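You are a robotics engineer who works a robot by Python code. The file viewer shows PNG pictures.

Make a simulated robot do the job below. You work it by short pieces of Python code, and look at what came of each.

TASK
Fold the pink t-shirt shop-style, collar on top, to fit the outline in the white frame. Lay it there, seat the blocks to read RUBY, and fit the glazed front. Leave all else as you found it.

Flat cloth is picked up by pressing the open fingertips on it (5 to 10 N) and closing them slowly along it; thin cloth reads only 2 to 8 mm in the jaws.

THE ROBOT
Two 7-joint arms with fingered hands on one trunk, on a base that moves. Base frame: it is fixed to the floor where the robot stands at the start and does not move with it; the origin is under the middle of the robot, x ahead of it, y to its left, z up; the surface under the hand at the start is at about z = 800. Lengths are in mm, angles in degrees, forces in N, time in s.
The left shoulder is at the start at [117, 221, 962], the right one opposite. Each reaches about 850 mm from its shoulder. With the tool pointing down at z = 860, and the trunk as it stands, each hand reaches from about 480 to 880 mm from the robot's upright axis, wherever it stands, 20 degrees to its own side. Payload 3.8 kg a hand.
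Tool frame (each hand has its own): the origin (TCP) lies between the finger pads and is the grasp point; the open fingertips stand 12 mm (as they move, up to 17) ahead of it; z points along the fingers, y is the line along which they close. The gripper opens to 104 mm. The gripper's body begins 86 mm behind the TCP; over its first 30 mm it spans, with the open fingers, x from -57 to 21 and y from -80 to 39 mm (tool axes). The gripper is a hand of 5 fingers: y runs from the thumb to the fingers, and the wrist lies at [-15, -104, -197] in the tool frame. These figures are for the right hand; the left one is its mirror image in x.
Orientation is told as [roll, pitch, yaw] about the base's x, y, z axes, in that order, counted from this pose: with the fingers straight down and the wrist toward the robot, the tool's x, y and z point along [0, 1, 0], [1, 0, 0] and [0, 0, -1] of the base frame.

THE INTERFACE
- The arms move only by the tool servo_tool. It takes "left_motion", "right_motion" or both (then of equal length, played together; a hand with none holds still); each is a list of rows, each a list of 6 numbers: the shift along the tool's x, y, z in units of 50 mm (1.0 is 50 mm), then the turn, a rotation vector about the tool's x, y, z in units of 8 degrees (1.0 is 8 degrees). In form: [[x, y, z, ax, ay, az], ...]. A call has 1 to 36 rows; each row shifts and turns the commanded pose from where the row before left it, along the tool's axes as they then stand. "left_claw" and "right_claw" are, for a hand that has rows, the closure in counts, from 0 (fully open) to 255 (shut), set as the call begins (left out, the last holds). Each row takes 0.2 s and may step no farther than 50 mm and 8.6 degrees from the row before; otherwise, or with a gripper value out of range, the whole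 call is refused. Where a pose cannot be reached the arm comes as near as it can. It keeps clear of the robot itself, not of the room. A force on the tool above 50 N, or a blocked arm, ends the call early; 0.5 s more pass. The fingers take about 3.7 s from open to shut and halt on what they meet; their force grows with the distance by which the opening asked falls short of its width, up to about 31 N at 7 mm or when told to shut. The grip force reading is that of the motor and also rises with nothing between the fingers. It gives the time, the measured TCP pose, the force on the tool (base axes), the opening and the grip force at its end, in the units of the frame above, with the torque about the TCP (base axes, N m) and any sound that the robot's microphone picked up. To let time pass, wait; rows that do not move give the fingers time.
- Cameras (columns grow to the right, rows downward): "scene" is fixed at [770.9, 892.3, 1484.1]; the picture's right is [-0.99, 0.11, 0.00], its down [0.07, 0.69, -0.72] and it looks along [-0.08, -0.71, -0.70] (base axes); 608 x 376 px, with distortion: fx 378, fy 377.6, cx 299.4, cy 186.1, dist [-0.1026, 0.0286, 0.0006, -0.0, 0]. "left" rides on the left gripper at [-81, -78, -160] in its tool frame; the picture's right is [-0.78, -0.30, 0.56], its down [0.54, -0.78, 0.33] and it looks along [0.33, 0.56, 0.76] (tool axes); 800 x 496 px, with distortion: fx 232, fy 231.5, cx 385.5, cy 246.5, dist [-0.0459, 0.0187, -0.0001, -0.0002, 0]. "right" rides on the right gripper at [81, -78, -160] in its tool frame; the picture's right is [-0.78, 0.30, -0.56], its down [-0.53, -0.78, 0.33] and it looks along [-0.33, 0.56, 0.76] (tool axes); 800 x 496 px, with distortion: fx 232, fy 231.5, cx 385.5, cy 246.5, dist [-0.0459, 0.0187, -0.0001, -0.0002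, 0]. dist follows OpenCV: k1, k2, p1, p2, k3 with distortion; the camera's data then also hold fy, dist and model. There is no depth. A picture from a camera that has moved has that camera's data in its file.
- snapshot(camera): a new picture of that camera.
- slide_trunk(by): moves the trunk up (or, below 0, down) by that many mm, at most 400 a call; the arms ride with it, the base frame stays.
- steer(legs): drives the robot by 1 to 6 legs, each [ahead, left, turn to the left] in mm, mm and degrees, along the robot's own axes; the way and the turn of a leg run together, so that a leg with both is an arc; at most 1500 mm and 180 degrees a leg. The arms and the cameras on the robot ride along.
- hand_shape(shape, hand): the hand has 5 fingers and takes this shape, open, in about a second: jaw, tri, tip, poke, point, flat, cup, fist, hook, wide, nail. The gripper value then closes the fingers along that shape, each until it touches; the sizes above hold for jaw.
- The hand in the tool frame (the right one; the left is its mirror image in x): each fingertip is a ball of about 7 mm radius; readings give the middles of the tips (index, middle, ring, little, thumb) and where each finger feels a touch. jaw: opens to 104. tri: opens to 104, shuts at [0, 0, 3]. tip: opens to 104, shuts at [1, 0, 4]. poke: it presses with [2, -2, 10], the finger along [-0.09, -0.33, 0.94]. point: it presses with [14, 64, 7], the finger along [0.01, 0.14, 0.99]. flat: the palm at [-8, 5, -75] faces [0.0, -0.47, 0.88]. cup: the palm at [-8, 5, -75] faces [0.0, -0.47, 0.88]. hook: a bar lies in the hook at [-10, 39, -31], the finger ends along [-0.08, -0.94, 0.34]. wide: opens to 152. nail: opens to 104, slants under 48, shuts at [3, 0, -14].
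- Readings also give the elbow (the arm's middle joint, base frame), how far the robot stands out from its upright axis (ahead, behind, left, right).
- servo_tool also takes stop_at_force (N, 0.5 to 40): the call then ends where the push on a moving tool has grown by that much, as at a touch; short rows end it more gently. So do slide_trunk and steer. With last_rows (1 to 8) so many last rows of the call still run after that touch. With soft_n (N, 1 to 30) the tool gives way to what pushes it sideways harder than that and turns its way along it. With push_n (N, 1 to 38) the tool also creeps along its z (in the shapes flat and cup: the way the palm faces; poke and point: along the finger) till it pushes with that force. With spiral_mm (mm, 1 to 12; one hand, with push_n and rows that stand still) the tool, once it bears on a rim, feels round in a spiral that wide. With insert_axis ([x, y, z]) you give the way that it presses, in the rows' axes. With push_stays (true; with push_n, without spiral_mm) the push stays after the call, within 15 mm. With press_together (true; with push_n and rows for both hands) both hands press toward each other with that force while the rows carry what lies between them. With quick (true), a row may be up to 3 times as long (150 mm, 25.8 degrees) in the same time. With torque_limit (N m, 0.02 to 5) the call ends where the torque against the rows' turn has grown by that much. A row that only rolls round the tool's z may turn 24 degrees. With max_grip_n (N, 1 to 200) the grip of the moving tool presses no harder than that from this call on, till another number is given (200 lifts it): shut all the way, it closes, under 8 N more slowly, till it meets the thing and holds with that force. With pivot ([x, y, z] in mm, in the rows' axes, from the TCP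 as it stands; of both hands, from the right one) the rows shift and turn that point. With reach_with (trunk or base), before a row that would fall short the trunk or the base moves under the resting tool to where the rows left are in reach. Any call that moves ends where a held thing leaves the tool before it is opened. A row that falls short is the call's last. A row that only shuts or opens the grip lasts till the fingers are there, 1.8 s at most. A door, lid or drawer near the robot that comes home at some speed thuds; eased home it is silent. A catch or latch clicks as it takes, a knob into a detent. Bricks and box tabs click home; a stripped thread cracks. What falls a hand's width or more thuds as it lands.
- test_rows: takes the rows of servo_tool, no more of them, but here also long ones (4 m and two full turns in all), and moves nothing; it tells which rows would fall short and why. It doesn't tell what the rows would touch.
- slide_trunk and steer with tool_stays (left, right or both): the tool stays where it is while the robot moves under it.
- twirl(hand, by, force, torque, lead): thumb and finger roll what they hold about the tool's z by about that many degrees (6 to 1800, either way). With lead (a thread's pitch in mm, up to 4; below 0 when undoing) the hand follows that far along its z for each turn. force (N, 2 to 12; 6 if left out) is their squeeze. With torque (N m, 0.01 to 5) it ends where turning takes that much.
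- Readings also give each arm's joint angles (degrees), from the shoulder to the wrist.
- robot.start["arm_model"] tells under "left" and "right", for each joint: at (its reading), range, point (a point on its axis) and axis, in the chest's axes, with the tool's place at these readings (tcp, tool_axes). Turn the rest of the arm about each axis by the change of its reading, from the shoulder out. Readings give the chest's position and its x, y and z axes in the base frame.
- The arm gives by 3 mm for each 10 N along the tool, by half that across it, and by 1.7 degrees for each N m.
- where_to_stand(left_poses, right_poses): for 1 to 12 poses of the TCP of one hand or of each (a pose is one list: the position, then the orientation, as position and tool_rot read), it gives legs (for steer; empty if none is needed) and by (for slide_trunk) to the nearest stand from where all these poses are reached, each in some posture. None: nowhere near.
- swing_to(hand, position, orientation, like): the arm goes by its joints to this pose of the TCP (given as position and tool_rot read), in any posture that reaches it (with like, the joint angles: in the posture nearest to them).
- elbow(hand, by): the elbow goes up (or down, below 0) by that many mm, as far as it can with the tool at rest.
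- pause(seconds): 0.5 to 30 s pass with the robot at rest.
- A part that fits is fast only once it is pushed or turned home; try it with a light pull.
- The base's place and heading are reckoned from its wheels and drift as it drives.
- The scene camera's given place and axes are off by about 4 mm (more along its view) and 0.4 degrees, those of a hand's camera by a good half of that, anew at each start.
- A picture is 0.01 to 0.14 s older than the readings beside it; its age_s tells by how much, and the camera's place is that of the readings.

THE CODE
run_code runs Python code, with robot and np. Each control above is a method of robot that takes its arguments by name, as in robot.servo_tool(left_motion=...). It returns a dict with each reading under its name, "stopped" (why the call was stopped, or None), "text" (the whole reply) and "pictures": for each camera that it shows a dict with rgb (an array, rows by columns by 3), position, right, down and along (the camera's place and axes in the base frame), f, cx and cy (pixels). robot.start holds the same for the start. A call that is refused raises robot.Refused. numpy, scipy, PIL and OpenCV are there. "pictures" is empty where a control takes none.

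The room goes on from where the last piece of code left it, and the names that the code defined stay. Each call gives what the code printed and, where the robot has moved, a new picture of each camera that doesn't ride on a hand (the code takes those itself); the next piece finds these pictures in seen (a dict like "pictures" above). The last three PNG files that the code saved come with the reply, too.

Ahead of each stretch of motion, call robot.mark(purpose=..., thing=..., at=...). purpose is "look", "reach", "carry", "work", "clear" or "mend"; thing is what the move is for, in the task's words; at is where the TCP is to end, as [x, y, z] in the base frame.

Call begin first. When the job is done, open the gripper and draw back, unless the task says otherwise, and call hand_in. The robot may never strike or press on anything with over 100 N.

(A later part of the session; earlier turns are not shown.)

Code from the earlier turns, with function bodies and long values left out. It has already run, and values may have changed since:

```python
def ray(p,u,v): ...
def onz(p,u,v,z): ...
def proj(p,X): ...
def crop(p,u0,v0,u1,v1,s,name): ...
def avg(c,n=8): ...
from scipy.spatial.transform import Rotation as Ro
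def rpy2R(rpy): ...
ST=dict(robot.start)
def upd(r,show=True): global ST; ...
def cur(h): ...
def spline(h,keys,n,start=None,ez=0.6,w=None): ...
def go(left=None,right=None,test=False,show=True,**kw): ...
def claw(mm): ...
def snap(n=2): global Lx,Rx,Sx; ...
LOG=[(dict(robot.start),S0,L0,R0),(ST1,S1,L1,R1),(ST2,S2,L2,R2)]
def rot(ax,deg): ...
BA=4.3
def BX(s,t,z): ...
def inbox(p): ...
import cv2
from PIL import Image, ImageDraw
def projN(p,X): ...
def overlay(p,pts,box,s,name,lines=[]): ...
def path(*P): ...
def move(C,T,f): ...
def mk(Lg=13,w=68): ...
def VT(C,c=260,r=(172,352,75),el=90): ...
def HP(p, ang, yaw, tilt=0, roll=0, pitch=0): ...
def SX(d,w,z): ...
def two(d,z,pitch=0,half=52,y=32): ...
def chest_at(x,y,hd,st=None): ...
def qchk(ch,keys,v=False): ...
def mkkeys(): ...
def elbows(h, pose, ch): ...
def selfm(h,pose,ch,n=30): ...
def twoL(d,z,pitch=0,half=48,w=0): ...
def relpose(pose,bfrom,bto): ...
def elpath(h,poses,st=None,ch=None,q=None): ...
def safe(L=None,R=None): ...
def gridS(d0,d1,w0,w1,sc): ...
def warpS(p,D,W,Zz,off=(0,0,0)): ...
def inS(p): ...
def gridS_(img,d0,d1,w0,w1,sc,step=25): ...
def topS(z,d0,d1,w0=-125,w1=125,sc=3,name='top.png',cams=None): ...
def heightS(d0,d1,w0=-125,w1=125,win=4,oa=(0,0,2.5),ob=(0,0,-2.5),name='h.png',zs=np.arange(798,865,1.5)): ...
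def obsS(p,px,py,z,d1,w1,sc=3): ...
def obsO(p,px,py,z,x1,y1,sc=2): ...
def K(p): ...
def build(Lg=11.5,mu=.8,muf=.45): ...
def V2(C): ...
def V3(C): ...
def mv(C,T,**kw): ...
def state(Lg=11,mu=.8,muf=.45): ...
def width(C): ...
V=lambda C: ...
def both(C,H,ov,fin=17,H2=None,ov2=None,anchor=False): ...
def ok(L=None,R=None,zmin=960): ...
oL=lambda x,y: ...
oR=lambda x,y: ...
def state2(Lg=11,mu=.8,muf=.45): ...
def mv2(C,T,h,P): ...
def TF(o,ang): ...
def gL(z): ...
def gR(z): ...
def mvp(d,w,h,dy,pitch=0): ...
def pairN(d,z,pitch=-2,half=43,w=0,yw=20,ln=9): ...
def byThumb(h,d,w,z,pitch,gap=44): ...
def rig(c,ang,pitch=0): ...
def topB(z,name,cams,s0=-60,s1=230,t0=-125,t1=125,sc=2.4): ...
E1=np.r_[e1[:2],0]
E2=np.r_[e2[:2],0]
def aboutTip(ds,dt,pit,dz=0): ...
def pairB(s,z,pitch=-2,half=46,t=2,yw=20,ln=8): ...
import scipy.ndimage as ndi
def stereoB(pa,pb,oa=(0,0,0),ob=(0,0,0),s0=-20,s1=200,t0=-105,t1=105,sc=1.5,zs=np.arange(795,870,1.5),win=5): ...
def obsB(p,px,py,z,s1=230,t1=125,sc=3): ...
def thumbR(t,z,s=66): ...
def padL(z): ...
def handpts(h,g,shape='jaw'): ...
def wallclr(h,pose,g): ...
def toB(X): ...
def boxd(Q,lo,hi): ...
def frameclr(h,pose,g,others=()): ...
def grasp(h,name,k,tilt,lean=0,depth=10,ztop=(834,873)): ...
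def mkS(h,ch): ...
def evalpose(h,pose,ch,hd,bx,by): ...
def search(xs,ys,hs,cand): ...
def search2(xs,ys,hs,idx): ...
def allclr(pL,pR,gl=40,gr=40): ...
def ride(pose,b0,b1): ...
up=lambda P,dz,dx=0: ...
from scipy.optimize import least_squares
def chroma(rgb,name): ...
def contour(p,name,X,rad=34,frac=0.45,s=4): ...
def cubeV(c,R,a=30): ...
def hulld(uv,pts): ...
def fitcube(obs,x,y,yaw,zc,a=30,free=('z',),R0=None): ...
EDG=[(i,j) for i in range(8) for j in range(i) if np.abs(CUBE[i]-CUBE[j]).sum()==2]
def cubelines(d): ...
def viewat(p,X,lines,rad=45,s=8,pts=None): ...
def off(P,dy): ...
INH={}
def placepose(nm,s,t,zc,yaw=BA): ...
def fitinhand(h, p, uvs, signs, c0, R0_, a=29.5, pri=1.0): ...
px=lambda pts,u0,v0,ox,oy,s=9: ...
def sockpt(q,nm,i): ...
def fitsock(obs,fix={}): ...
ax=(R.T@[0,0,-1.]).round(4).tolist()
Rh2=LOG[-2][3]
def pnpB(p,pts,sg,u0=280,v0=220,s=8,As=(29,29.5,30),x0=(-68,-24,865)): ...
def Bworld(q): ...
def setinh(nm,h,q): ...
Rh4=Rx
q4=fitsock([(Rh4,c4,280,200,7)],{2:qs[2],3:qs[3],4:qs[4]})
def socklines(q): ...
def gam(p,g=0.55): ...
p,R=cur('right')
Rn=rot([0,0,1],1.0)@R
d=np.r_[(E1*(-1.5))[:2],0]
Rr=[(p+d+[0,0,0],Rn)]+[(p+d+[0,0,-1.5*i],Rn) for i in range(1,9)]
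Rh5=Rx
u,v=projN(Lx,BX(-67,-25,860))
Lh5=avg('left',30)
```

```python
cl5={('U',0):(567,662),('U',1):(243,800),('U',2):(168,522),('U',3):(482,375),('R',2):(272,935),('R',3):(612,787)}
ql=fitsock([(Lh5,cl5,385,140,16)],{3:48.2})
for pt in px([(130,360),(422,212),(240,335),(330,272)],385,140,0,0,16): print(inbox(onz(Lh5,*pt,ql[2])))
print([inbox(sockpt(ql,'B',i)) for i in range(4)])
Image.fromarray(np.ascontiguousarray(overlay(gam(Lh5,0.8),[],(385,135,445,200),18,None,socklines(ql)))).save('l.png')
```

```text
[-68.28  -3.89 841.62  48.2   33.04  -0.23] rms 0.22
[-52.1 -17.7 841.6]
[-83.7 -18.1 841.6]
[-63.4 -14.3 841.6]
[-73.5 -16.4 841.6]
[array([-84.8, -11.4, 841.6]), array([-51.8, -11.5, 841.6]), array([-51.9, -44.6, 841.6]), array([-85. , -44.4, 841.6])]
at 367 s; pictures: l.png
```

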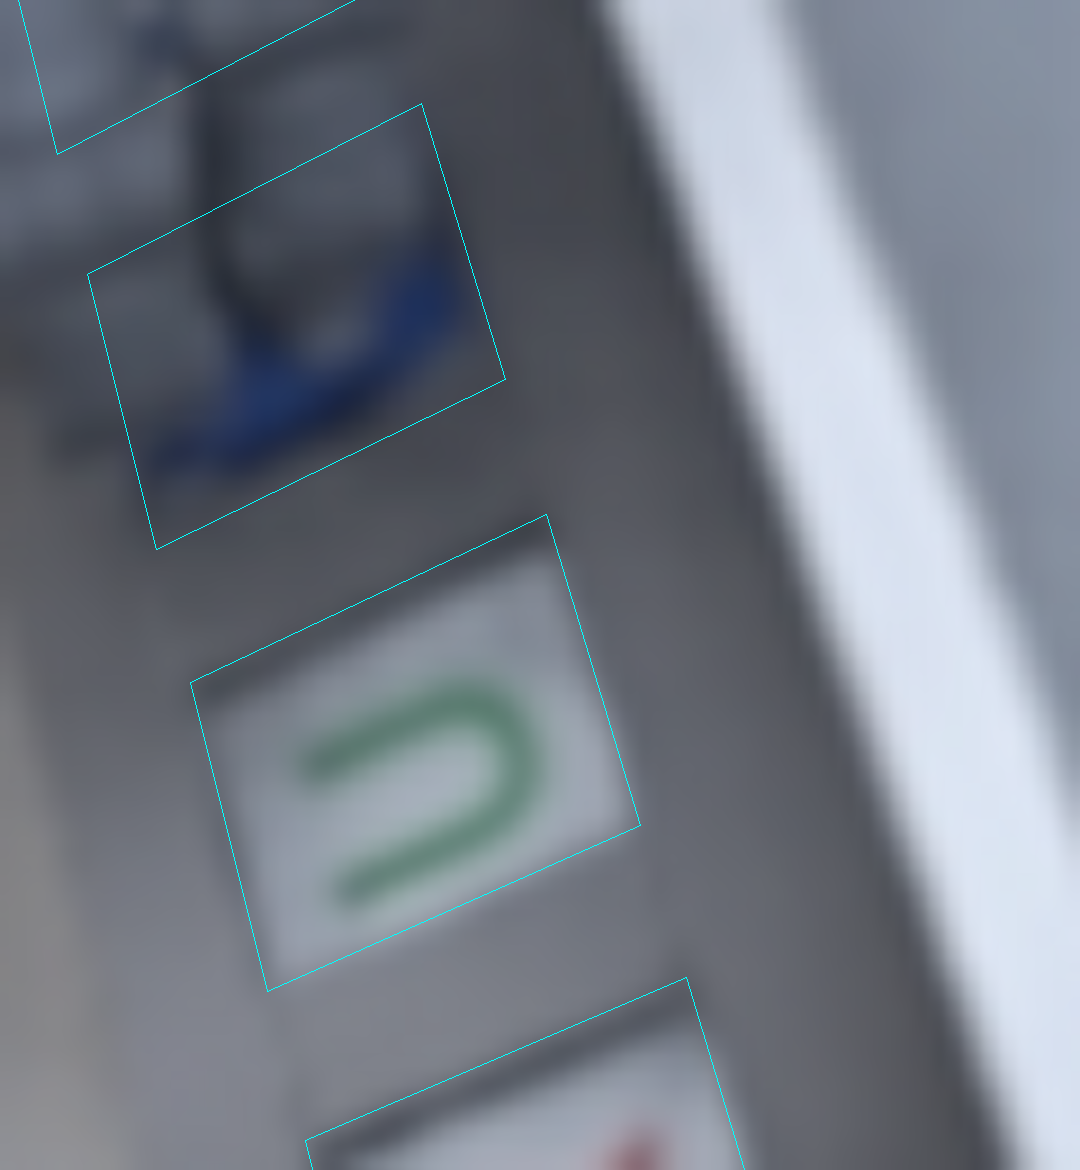

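```python
def edgefit(p,a,b,chan,w=2.0,n=14,sign=0,ridge=False):
    im=np.asarray(p['rgb']).astype(float); 
    if chan=='l': c=im.sum(2)
    elif chan=='b': c=im[...,2]-im[...,0]
    elif chan=='r': c=im[...,0]
    elif chan=='rg': c=im[...,0]-im[...,1]
    elif chan=='gr': c=im[...,1]-im[...,0]
    elif chan=='rb': c=im[...,0]-im[...,2]
    a=np.array(a,float);b=np.array(b,float); d=(b-a)/np.linalg.norm(b-a); nn=np.array([-d[1],d[0]])
    o=np.arange(-w,w+.01,0.1); pts=[]
    for u in np.linspace(0,1,n):
        m=a+(b-a)*u; prof=np.mean([ndi.map_coordinates(c,[(m+k*d)[1]+o*nn[1],(m+k*d)[0]+o*nn[0]],order=3) for k in(-.5,0,.5)],0)
        g=prof-prof.min() if ridge else np.gradient(prof)
        g=np.abs(g) if sign==0 else g*sign
        g=np.clip(g-0.5*g.max(),0,None); pts.append(m+nn*(g@o)/g.sum())
    return np.array(pts)
def linenormal(p,pts):
    D=np.array([ray(p,*q) for q in pts]); u,s,vt=np.linalg.svd(D); return vt[2],np.abs(D@vt[2]).std()*232
def rotfit(p,L):
    RB=rot([0,0,1],BA); N=[]
    for ax,a,b,ch,kw in L:
        a,b=px([a,b],335,255,0,0,14); pts=edgefit(p,a,b,ch,**kw); n,sd=linenormal(p,pts); N.append((ax,RB.T@n,np.linalg.norm(b-a),sd))
    f=lambda q:[np.degrees(n@Ro.from_rotvec(np.radians(q)).as_matrix()[:,ax])*l/20 for ax,n,l,sd in N]
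    o=least_squares(f,[0,0,0]); print('rot',o.x.round(1),'res',o.fun.round(1),'sd',[round(k[3],2) for k in N]); return o.x
L4=[(1,(955,490),(895,760),'r',{}),(1,(665,220),(545,560),'l',dict(ridge=True)),(2,(390,265),(560,215),'b',{}),(0,(740,315),(900,455),'r',{}),(1,(345,310),(235,600),'b',{}),(0,(725,215),(940,410),'b',{}),(2,(250,660),(490,597),'l',{})]
rotfit(Rh4,L4)
L5=[(1,(960,490),(900,760),'r',{}),(1,(678,220),(558,560),'l',dict(ridge=True)),(2,(410,265),(570,215),'b',{}),(0,(750,318),(910,460),'r',{}),(0,(735,215),(945,410),'b',{}),(2,(250,665),(500,600),'l',{}),(0,(245,700),(390,810),'b',{})]
rotfit(Rh5,L5)
R=cur('right')[1]; print(np.degrees(np.arctan2(R[1,1],R[0,1]))-90-BA, np.degrees(np.arctan2(-R[1,0],-R[0,0]))-BA)
```

```text
rot [ 1.8 -0.7 -1. ] res [ 0.4 -0.4  0.7 -0.1  1.  -0.1 -0.4] sd [np.float64(0.03), np.float64(0.02), np.float64(0.06), np.float64(0.02), np.float64(0.25), np.float64(0.04), np.float64(0.07)]
rot [0.9 0.8 0.9] res [-0.1  0.2 -0.1  0.3  0.3 -0.   0.9] sd [np.float64(0.04), np.float64(0.02), np.float64(0.07), np.float64(0.02), np.float64(0.05), np.float64(0.09), np.float64(0.08)]
1.9999999999999831 0.7925765188056708
at 367 s; pictures: none, as the robot has not moved
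```

```python
import matplotlib; matplotlib.use('Agg'); import matplotlib.pyplot as plt
def prof(p,z,ss,ts):
    im=np.asarray(p['rgb']).astype(float); X=np.array([BX(s,t,z) for s in ss for t in ts]); uv=proj(p,X)
    return np.stack([ndi.map_coordinates(im[...,k],[uv[:,1],uv[:,0]],order=3).reshape(len(ss),len(ts)) for k in range(3)],-1)
Rh5=avg('right',30)
fig,ax=plt.subplots(3,1,figsize=(14,12))
ts=np.arange(-30,80,0.25)
for s in (-60,-66,-72,-80):
    P=prof(Lh5,ql[2],[s-1,s,s+1],ts).mean(0); ax[0].plot(ts,P[:,0],label=str(s)); ax[0].plot(ts,(P[:,2]/P[:,0]-1)*100,'--')
ax[0].legend(); ax[0].set_xticks(range(-30,80,4)); ax[0].grid()
ts=np.arange(-100,70,0.25)
for a_,p_ in ((ax[1],Rh5),(ax[2],Rh4)):
  for s in (-79,-74):
    P=prof(p_,847.3,[s-1,s,s+1],ts).mean(0); a_.plot(ts,P[:,0],label=str(s)); a_.plot(ts,np.clip((P[:,2]/P[:,0]-1)*50,0,120),'--')
  a_.set_xticks(range(-100,70,5)); a_.grid()
plt.tight_layout(); plt.savefig('p.png',dpi=100); plt.close()
```

```text
Traceback (most recent call last):
  File "code218", line 1, in <module>
    import matplotlib; matplotlib.use('Agg'); import matplotlib.pyplot as plt
    ^^^^^^^^^^^^^^^^^
ModuleNotFoundError: No module named 'matplotlib'
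at 367 s; pictures: none, as the robot has not moved
```

```python
def prof(p,z,ss,ts):
    im=np.asarray(p['rgb']).astype(float); X=np.array([BX(s,t,z) for s in ss for t in ts]); uv=proj(p,X)
    return np.stack([ndi.map_coordinates(im[...,k],[uv[:,1],uv[:,0]],order=3).reshape(len(ss),len(ts)) for k in range(3)],-1)
def plot(xs,curves,ymax=200,W=1500,H=380,step=5):
    im=np.full((H,W,3),255,np.uint8); X=lambda x:((np.asarray(x)-xs[0])/(xs[-1]-xs[0])*(W-1))
    for x in np.arange(np.ceil(xs[0]/step)*step,xs[-1],step):
        cv2.line(im,(int(X(x)),0),(int(X(x)),H),(215,215,215),1); cv2.putText(im,str(int(x)),(int(X(x))-10,12),0,0.38,(0,0,0),1)
    for y,c in curves: cv2.polylines(im,[np.c_[X(xs),H-1-np.clip(y,0,ymax)/ymax*(H-15)].astype(np.int32)],False,c,1,cv2.LINE_AA)
    return im
Rh5=avg('right',30)
cols=[(255,0,0),(0,160,0),(0,0,255),(200,0,200)]
ts=np.arange(-30,80,0.25); C=[]
for s,c in zip((-60,-66,-72,-80),cols):
    P=prof(Lh5,ql[2],[s-1,s,s+1],ts).mean(0); C+=[(P[:,0],c),((P[:,2]/P[:,0]-1)*80,c)]
ims=[plot(ts,C)]
ts=np.arange(-100,50,0.25)
for p_ in (Rh5,Rh4):
    C=[]
    for s,c in zip((-78,-73),cols):
        P=prof(p_,847.3,[s-1,s,s+1],ts).mean(0); C+=[(P[:,0],c),((P[:,2]/P[:,0]-1)*30,c)]
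    ims.append(plot(ts,C,140))
Image.fromarray(np.vstack(ims)).save('p.png')
```

```text
at 367 s; pictures: p.png
```

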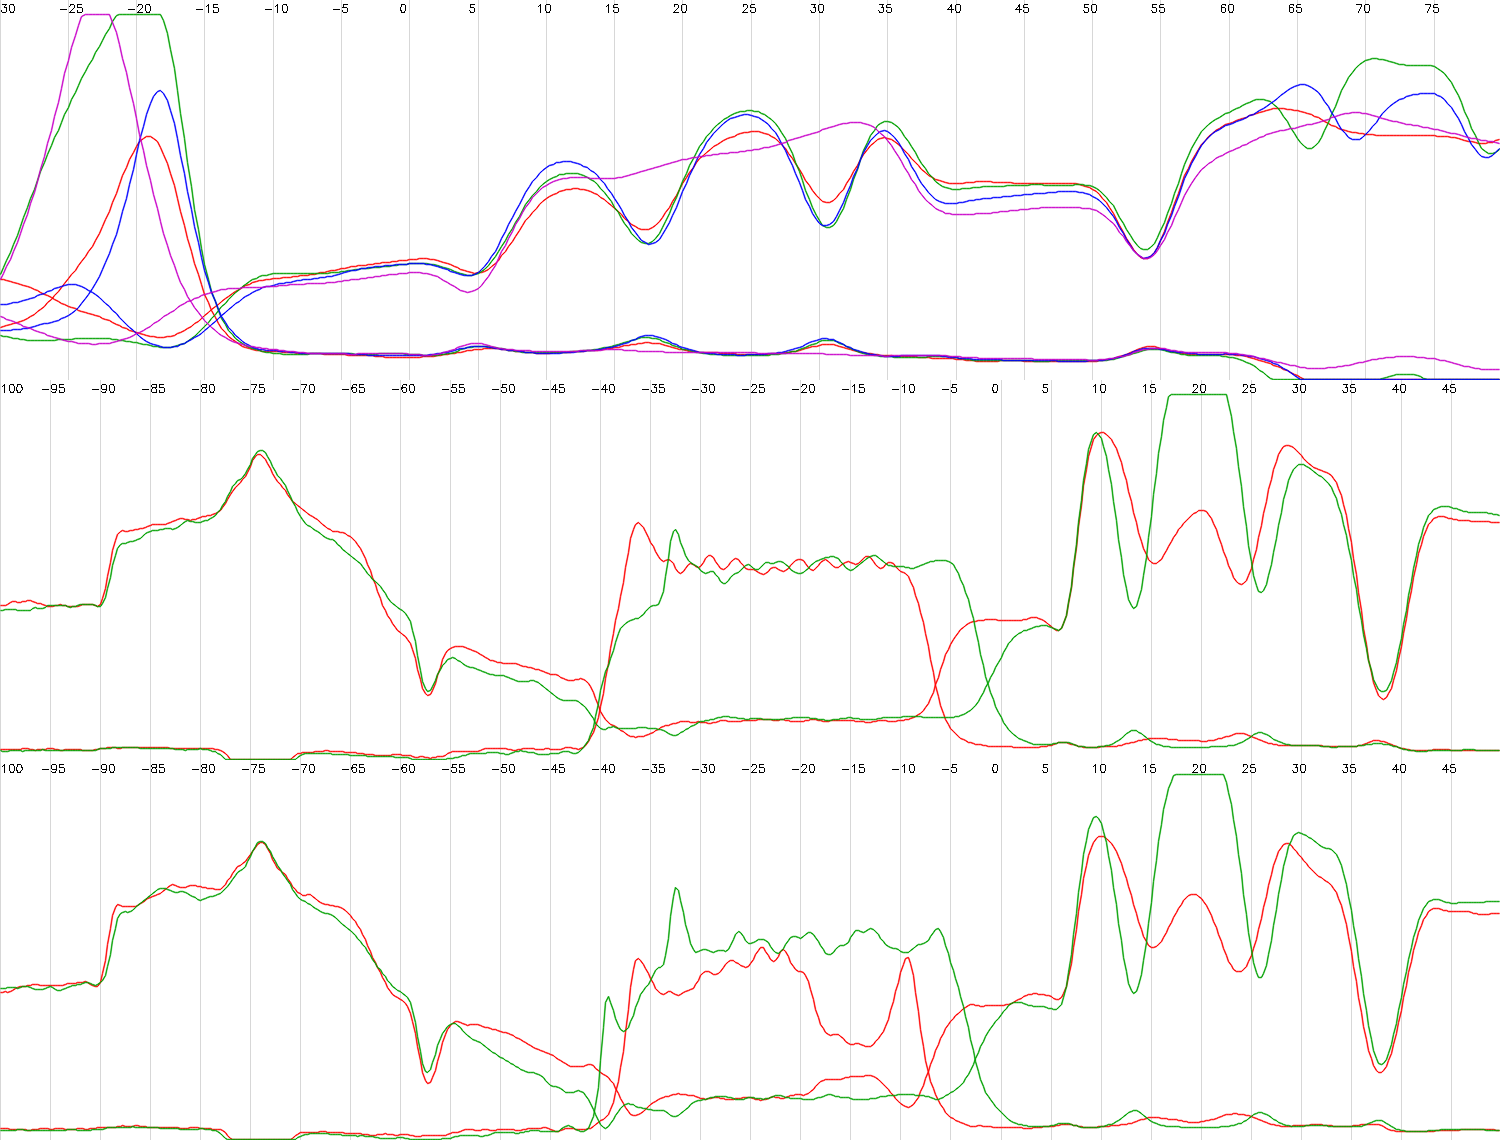

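```python
ss=np.arange(-100,-30,0.2); ims=[]
for p_,z_ in ((Rh5,847.3),(Rh4,847.3),(Rh2,847.5),(Lh5,ql[2])):
    C=[]
    for t,c in zip((-84,-33,-18,11 if p_ is not Lh5 else 33),cols):
        if p_ is Lh5 and t==-33: t=-21
        P=prof(p_,z_,ss,[t-1,t,t+1]).mean(1); C+=[(P[:,0],c)]
        if t in(-33,-18,-21): C+=[((P[:,2]-P[:,0])*1.5,c)]
    ims.append(plot(ss,C,200,H=300,step=2))
Image.fromarray(np.vstack(ims)).save('p.png')
```

```text
at 367 s; pictures: p.png
```

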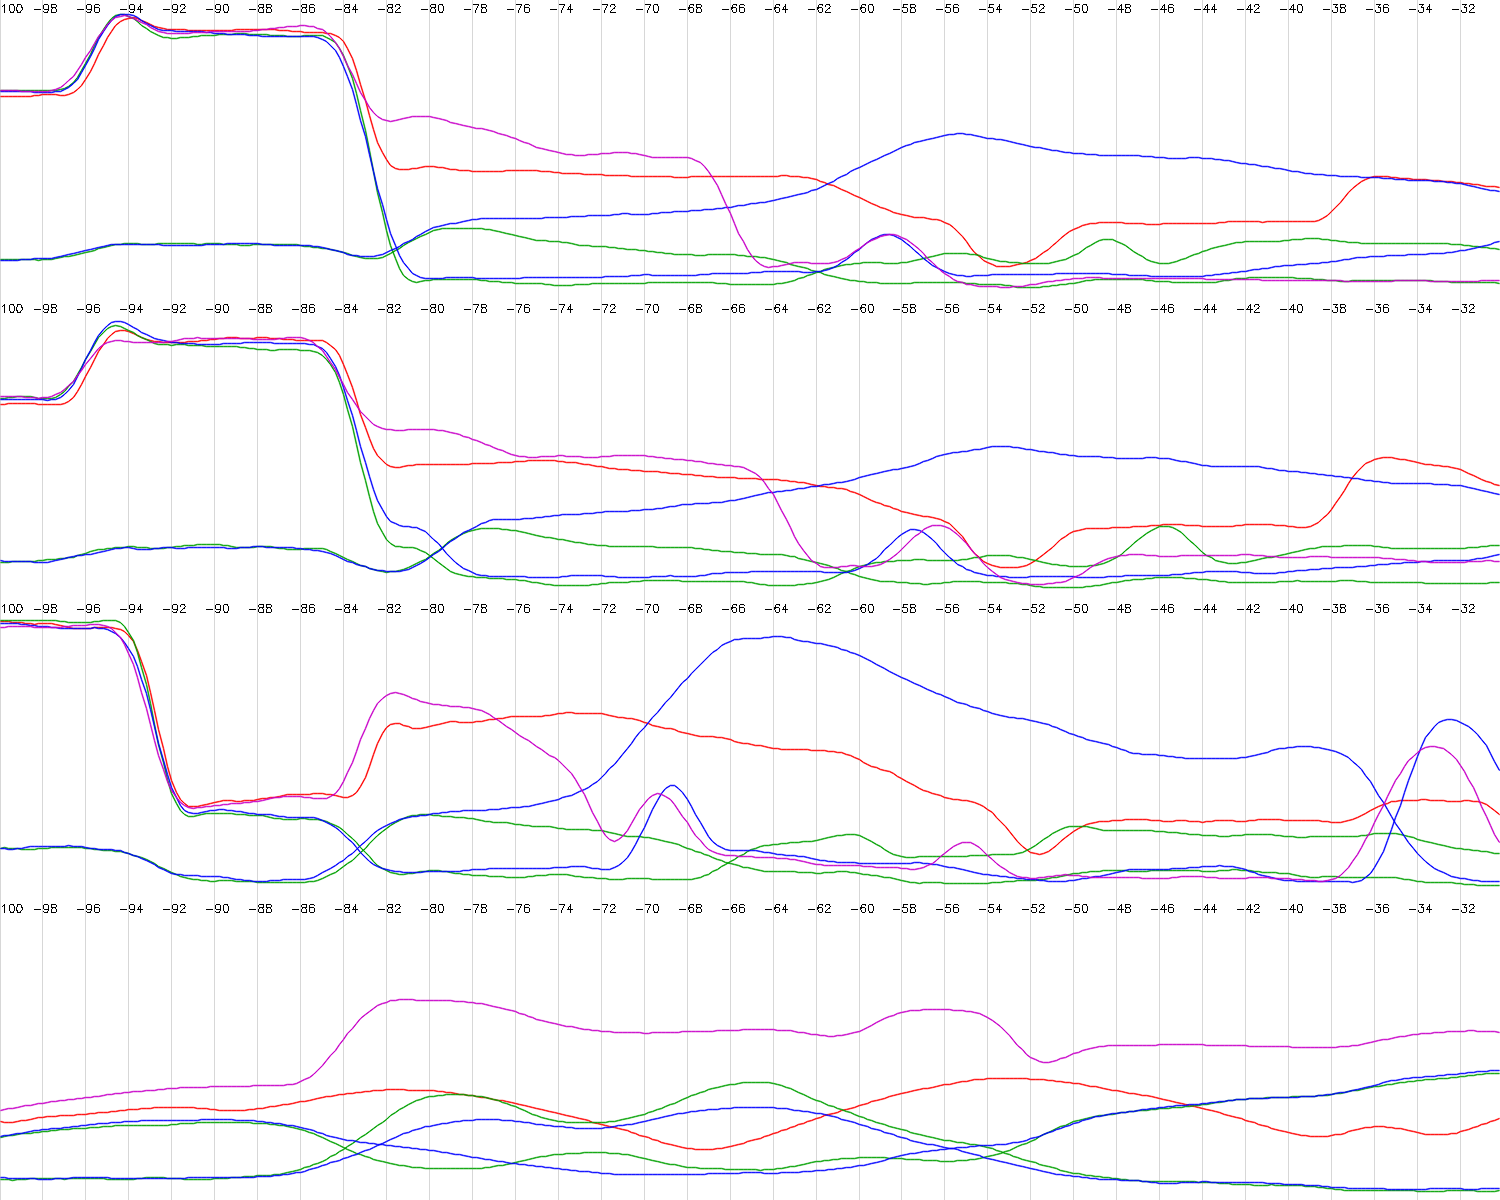

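```python
p,R=cur('right')
Rn=rot([0,0,1],-0.4)@R
d=np.r_[(E2*1.3)[:2],0]
Rr=[(p+d*0.5+[0,0,1.6],Rn),(p+d+[0,0,1.6],Rn)]+[(p+d+[0,0,1.6-1.5*i],Rn) for i in range(1,9)]
robot.mark(purpose='work',thing='block B',at=(p+d+[0,0,-4]).round().tolist())
r=go(None,Rr,stop_at_force=5)
snap(16); Rh6=Rx
crop(gam(Rx),335,255,415,335,12,'r.png')
crop(gam(Lx,0.8),385,135,445,200,14,'l.png')
```

```text
t 369.3 stopped: stopped in row 10 (right hand): the force on the tool changed by as much as was asked; the commanded pose now lies on the row's line, as far along as the tool got
  left [526.4, 411.6, 944.0] [-5.8, 7.1, -74.1] F [-0.5, -0.1, -0.5] gap 24.1 gf 18.2 el [349.1, 730.0, 1013.1] q [125.2, 51.1, -73.2, 104.6, 118.9, -85.9, -13.2]
  right [520.7, 185.4, 863.4] [-11.3, -6.0, 96.3] F [-0.7, -0.4, 2.2] gap 23.8 gf 18.3 el [308.2, -186.0, 962.0] q [109.1, 69.0, -70.3, 122.2, 118.8, -65.3, -45.9]
 extra {'left_touch': [[-7.5, 15.4, 3.8], [11.5, 13.9, 3.7], None, None, [0.0, -15.9, 2.4]], 'right_touch': [[6.1, 14.0, 2.4], [-10.2, 14.3, 3.8], None, None, [0.2, -16.3, 3.8]], "right joints allow a turn about the tool's z of": [60.0, -150.0], 'stops so far': 1, 'stopped in row 10 (right hand)': "the force on the tool changed by as much as was asked; the commanded pose now lies on the row's line, as far along as the tool got"}
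at 369 s; pictures: scene, r.png, l.png
```

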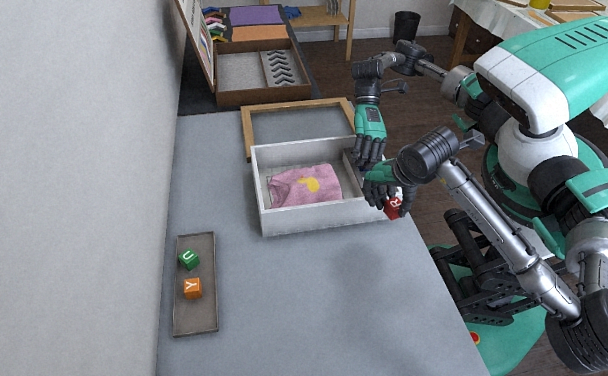

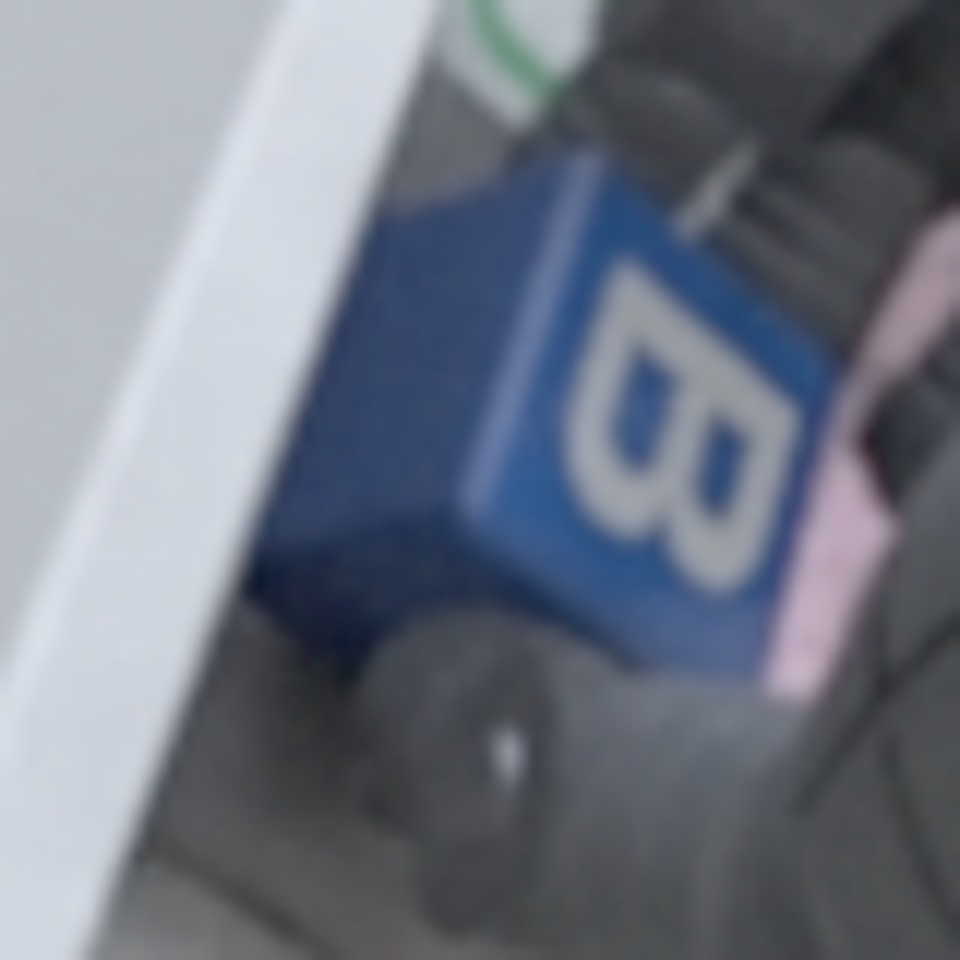

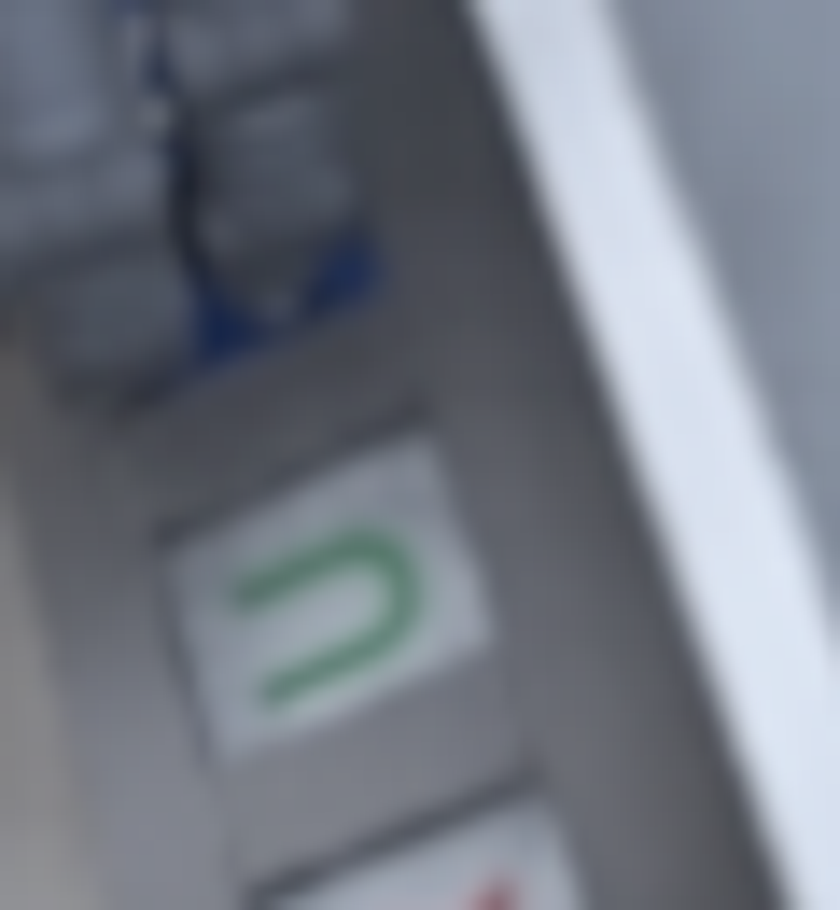

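```python
SK={'R':(-68,71.5),'U':(-68,23.3),'B':(-68,-24.9),'Y':(-68,-73.1)}
p,R=cur('right')
wR=(np.array([560,55,955.]),rpy2R([0,-5,65]))
pR=placepose('R',*SK['R'],860)
hR=up(pR,45)
Rr=spline('right',[(p+[0,0,30],R),(p+[3,-12,62],R),wR],14,w=[1.2,0.8,3])
Lr=[cur('left')]*4+spline('left',[up(pR,70),hR],10,w=[3,1])
print(pR[0],[round(frameclr('left',pR,g),1) for g in (25,30,34)], [round(frameclr('left',up(pR,-6),g,'B'),1) for g in (25,30,34)])
print(min(allclr(a,b,25,36) for a,b in zip(Lr,Rr)), min(frameclr('right',b,36) for b in Rr), min(frameclr('left',b,25) for b in Lr))
print(ok(Lr,Rr)); _=go(Lr,Rr,test=True)
crop(gam(Lx,0.8),370,245,470,345,11,'l.png')
```

```text
[515.57644732 280.4136133  868.3       ] [np.float64(8.4), np.float64(6.0), np.float64(4.1)] [np.float64(6.9), np.float64(4.7), np.float64(2.7)]
66.12537914326785 17.040841899926445 31.50292887421074
left err 0.0 lowest elbow [ 416.  642. 1011.] max y 730.0 end [ 416.  642. 1011.] q end [122.  30. -75.  98. 116. -81. -16.] max q4 105.0
right err 0.0 lowest elbow [ 308. -185.  962.] max y -180.0 end [ 271. -201.  983.] q end [119.  76. -67. 106. 121. -81. -27.] max q4 122.0
hands 96
True
every row is in reach
left fingertips at the last pose, as now bent (base frame): [[510.0, 262.0, 907.0], [527.0, 263.0, 906.0], [543.0, 267.0, 909.0], [560.0, 264.0, 918.0], [516.0, 301.0, 912.0]]
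right fingertips at the last pose, as now bent (base frame): [[563.0, 75.0, 952.0], [578.0, 68.0, 953.0], [590.0, 57.0, 956.0], [605.0, 51.0, 968.0], [551.0, 37.0, 950.0]]
left_motion max step 27.0 2.6
right_motion max step 18.8 5.0
at 369 s; pictures: scene, l.png
```

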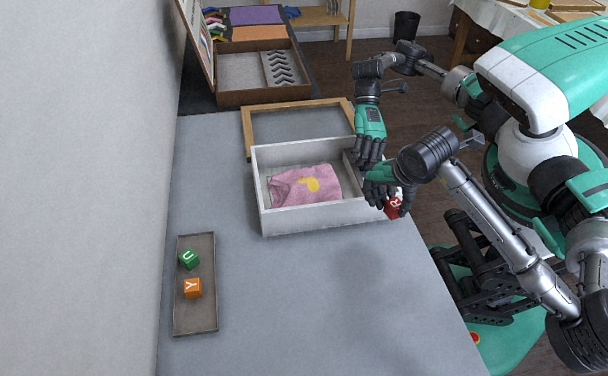

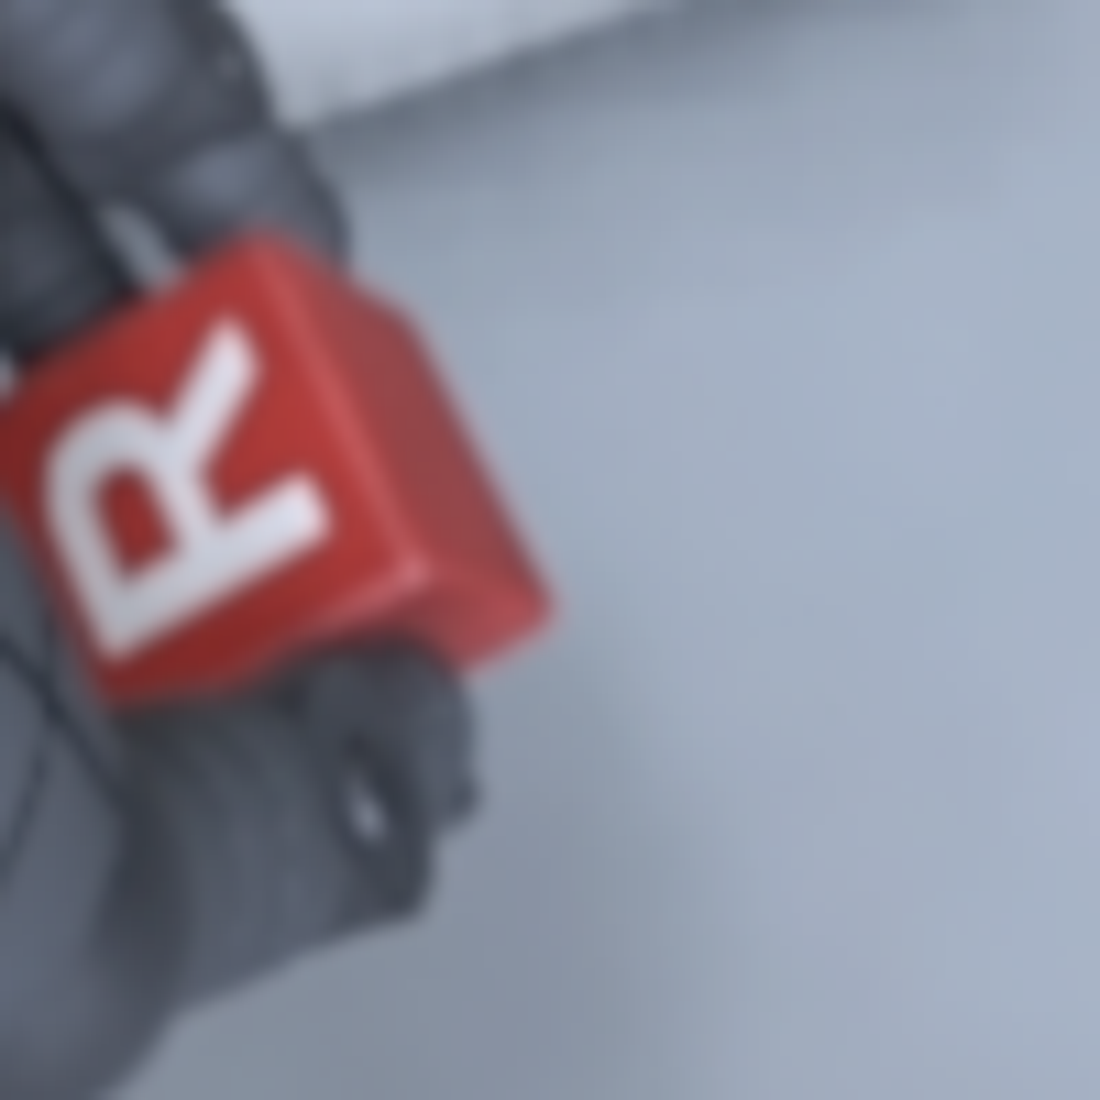

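```python
def poseedges(p,L,box,c0,R0b,a=30,r=1.5,fit_a_z=None):
    """L: (axis, sign-vector or None, a, b, chan, kw); world pose c0,R0b start; box=(u0,v0,s)"""
    o=np.array(p['position'],float); E=[]
    for ax,sv,a_,b_,ch,kw in L:
        a_,b_=px([a_,b_],box[0],box[1],0,0,box[2]); pts=edgefit(p,a_,b_,ch,**kw); n,sd=linenormal(p,pts)
        D=np.array([ray(p,*pts[0]),ray(p,*pts[-1])]); D-=np.outer(D@n,n); E.append((ax,sv,n,D,np.linalg.norm(b_-a_),sd,kw.get('ridge',False)))
    def f(q):
        c=q[:3]; Rb=Ro.from_rotvec(np.radians(q[3:6])).as_matrix()@R0b; aa=q[6] if fit_a_z else a; res=[]
        for ax,sv,n,D,l,sd,rid in E:
            res.append(n@Rb[:,ax]*l/2)
            if sv is not None:
                m=c+Rb@(np.array(sv,float)*(aa/2-r)); nn=n*np.sign(n@(m-c)); res.append(nn@(m-o)+r)
        if fit_a_z: res.append(c[2]-aa/2-fit_a_z)
        return np.array(res)
    s=least_squares(f,np.r_[c0,0,0,0,[a] if fit_a_z else []]); Rb=Ro.from_rotvec(np.radians(s.x[3:6])).as_matrix()@R0b
    print('c',inbox(s.x[:3]),'rot',Ro.from_matrix(rot([0,0,1],-BA)@Rb).as_rotvec(degrees=True).round(1),s.x[6:].round(2),'res',s.fun.round(2),'sd',[round(float(e[5]),2) for e in E])
    return s.x[:3],Rb
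LB=[(1,(1,0,1),(955,490),(895,760),'b',{}),(2,(-1,1,0),(390,265),(560,215),'b',{}),(0,None,(740,315),(900,455),'r',{}),(1,(-1,0,-1),(345,310),(235,600),'b',{}),(0,(0,1,1),(725,215),(940,410),'b',{}),(0,(0,-1,-1),(245,700),(390,810),'b',{}),(1,None,(665,220),(545,560),'l',dict(ridge=True))]
for r_ in (1,2):
    poseedges(Rh4,LB,(335,255,14),BX(-66,-24,864),rot([0,0,1],BA),r=r_,fit_a_z=849.0)
    poseedges(Rh4,LB,(335,255,14),BX(-66,-24,864),rot([0,0,1],BA),r=r_)
Lr0=avg('left',30); crop(gam(Lr0,0.8),355,255,435,325,14,'l.png')
```

```text
c [-66.3 -25.1 863.9] rot [ 1.5 -0.8 -1.3] [29.76] res [ 0.06  0.19  0.16  0.22 -0.04  0.14 -0.03 -0.05 -0.29 -0.05 -0.09 -0.09  0.  ] sd [0.06, 0.06, 0.02, 0.25, 0.04, 0.1, 0.02]
c [-65.4 -24.3 862.8] rot [ 1.5 -0.8 -1.3] [] res [ 0.06  0.19  0.17  0.22 -0.04  0.14 -0.03 -0.05 -0.29 -0.05 -0.09 -0.1 ] sd [0.06, 0.06, 0.02, 0.25, 0.04, 0.1, 0.02]
c [-66.5 -25.2 864.1] rot [ 1.6 -0.8 -1.3] [30.27] res [ 0.06  0.18  0.16  0.21 -0.04  0.14 -0.02 -0.05 -0.28 -0.05 -0.09 -0.1   0.  ] sd [0.06, 0.06, 0.02, 0.25, 0.04, 0.1, 0.02]
c [-67.5 -26.1 865.4] rot [ 1.6 -0.8 -1.3] [] res [ 0.06  0.18  0.15  0.21 -0.04  0.14 -0.02 -0.04 -0.28 -0.05 -0.09 -0.1 ] sd [0.06, 0.06, 0.02, 0.25, 0.04, 0.1, 0.02]
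at 369 s; pictures: l.png
```

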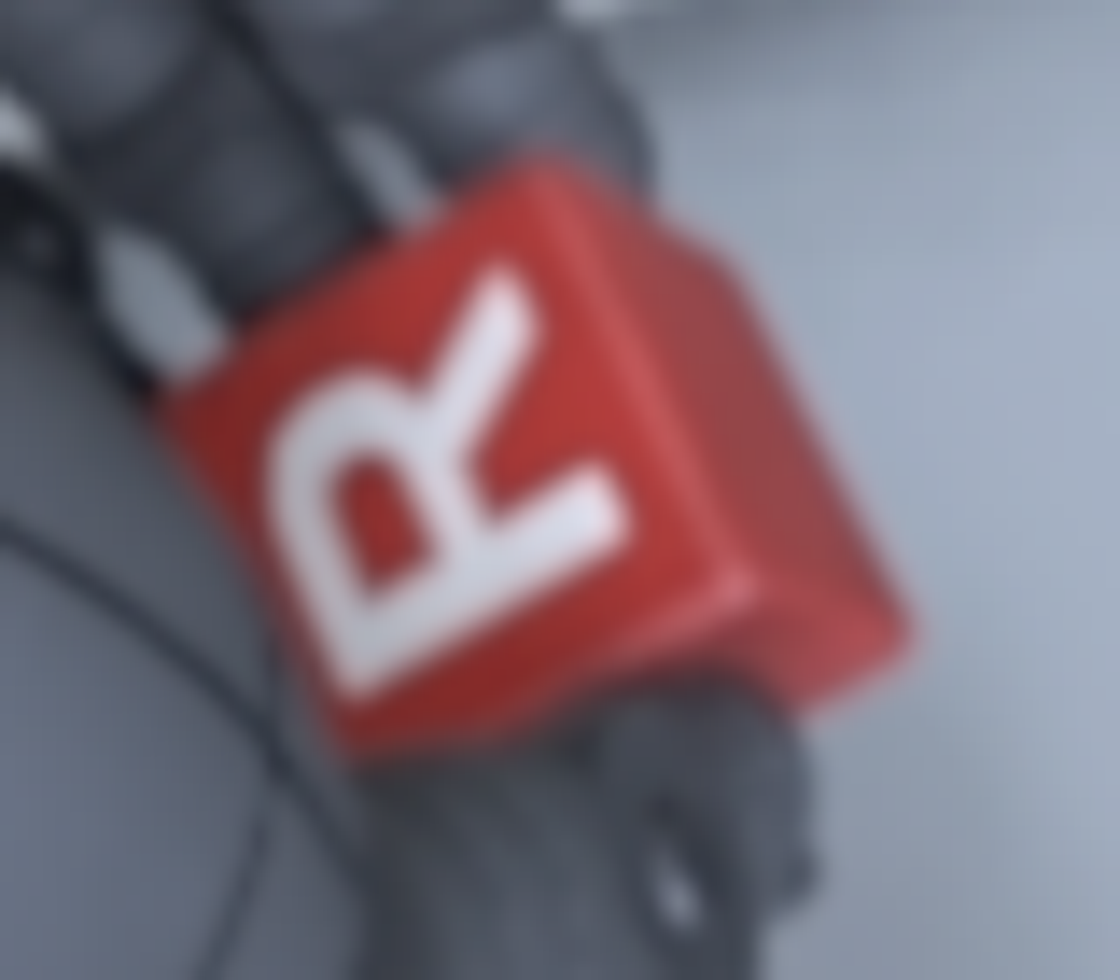

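```python
LR=[(0,(0,-1,1),(200,378),(505,172),'rg',{}),(2,(-1,-1,0),(590,170),(710,250),'rg',{}),(1,(-1,0,-1),(755,300),(900,590),'rg',{}),(0,(0,1,-1),(828,706),(895,668),'rg',{}),(0,None,(385,680),(605,552),'l',{}),(1,None,(282,560),(332,670),'l',dict(w=1.5)),(1,None,(590,270),(715,520),'l',dict(ridge=True,w=1.5))]
p,R=cur('left')
c,Rb=poseedges(Lr0,LR,(355,255,14),p+R@INH['R'][0],R@INH['R'][1])
print(R.T@(c-p), Ro.from_matrix(Rb@(R@INH['R'][1]).T).as_rotvec(degrees=True).round(1))
V_=cubeV(c,Rb,30)
Image.fromarray(np.ascontiguousarray(overlay(gam(Lr0,0.8),[],(355,255,435,325),12,None,[[V_[i],V_[j]] for i,j in EDG]))).save('l.png')
print(ST['left_fingertips'],ST['left_touch'])
```

```text
c [-47.1 201.9 932.3] rot [ 3.6  0.6 14.5] [] res [-0.09  0.02  0.02 -0.06  0.04  0.05 -0.04 -0.01 -0.04  0.08 -0.04] sd [0.11, 0.04, 0.02, 0.01, 0.01, 0.01, 0.01]
[ 2.79418438  1.22689778 11.40661879] [ 3.2  1.5 -0.6]
[[-6.0, 19.3, 3.9], [11.2, 19.0, 4.2], [26.2, 14.7, -0.4], [42.7, 15.6, -12.0], [0.4, -20.3, 3.4]] [[-7.5, 15.4, 3.8], [11.5, 13.9, 3.7], None, None, [0.0, -15.9, 2.4]]
at 369 s; pictures: l.png
```

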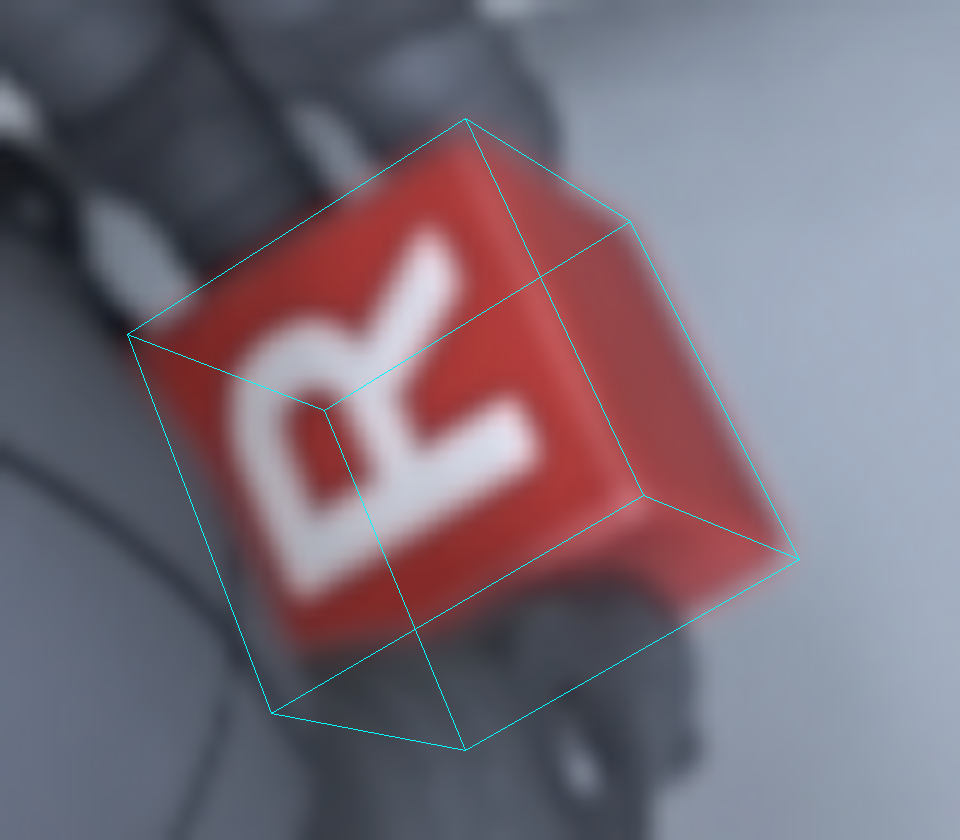

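```python
p,R=cur('left'); INH['R']=(R.T@(c-p),R.T@Rb)
def place2(nm,s,t,zb,yaw=BA,rx=0,ry=0):
    c,Rb=INH[nm]; Rw=rot([0,0,1],yaw)@rot([1,0,0],rx)@rot([0,1,0],ry); Rh=Rw@Rb.T
    return (BX(s,t,zb)+Rw@[0,0,15]-Rh@c,Rh)
pR=place2('R',-68.3,70.5,843,BA,rx=1.5); hR=up(pR,42)
p,R=cur('right')
Rr=spline('right',[(p+[0,0,30],R),(p+[3,-12,62],R),wR],14,w=[1.2,0.8,3])
Lr=[cur('left')]*4+spline('left',[up(pR,72),hR],10,w=[3,1])
print(pR[0],[round(frameclr('left',pR,g,'B'),1) for g in (25,30,34)],min(allclr(a,b,25,36) for a,b in zip(Lr,Rr)), min(frameclr('left',b,25) for b in Lr))
print([ (inbox(a[0]).tolist()) for a in Lr[4:]])
if ok(Lr,Rr):
    robot.mark(purpose='clear',thing='block B',at=wR[0].round().tolist())
    upd(robot.servo_tool(right_motion=[[0]*6]*2,right_claw=claw(38)),False); print(ST['right_finger_gap'],ST['right_force'])
    if ST['right_finger_gap']>32:
        robot.mark(purpose='carry',thing='block R',at=hR[0].round().tolist())
        go(Lr,Rr)
    snap(16); crop(gam(Lx,0.8),350,220,490,380,8,'l.png'); u,v=projN(Rx,BX(-68,0,850)); crop(gam(Rx,0.8),int(u)-60,int(v)-60,int(u)+60,int(v)+60,8,'r.png')
```

```text
[514.94295441 279.45566881 869.67948781] [np.float64(8.9), np.float64(6.5), np.float64(4.6)] 66.26836503574823 29.96719467354818
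[[-51.4, 184.4, 944.0], [-55.3, 160.4, 943.9], [-59.7, 133.5, 943.8], [-63.9, 107.9, 943.5], [-67.2, 87.4, 943.1], [-69.3, 74.5, 942.5], [-70.0, 70.4, 941.7], [-70.0, 70.4, 933.5], [-70.0, 70.4, 920.6], [-70.0, 70.4, 911.7]]
left err 0.0 lowest elbow [ 414.  648. 1005.] max y 730.0 end [ 414.  648. 1005.] q end [121.  31. -74. 100. 115. -79. -15.] max q4 105.0
right err 0.0 lowest elbow [ 308. -185.  962.] max y -180.0 end [ 271. -201.  983.] q end [119.  76. -67. 106. 121. -81. -27.] max q4 122.0
hands 95
38.6 [-1.1, 0.3, 0.8]
t 374.6 stopped: None
  left [515.2, 279.7, 911.3] [-5.5, 4.8, -88.5] F [-0.6, 0.3, -0.5] gap 24.1 gf 17.1 el [412.1, 651.1, 1011.1] q [122.3, 31.5, -75.9, 100.1, 116.5, -77.9, -16.0]
  right [560.8, 55.4, 954.9] [-0.3, -4.7, 64.8] F [-0.9, 0.4, 0.5] gap 38.3 gf 0.0 el [270.9, -201.1, 984.0] q [120.2, 76.1, -67.4, 106.5, 120.5, -80.8, -26.3]
 extra {'left_touch': [[-7.4, 14.6, 3.7], [10.5, 14.5, 4.1], None, None, [-1.1, -16.4, 1.9]], "left joints allow a turn about the tool's z of": [90.0, -170.0], "right joints allow a turn about the tool's z of": [170.0, -110.0], 'stops so far': 1}
at 375 s; pictures: scene, l.png, r.png
```

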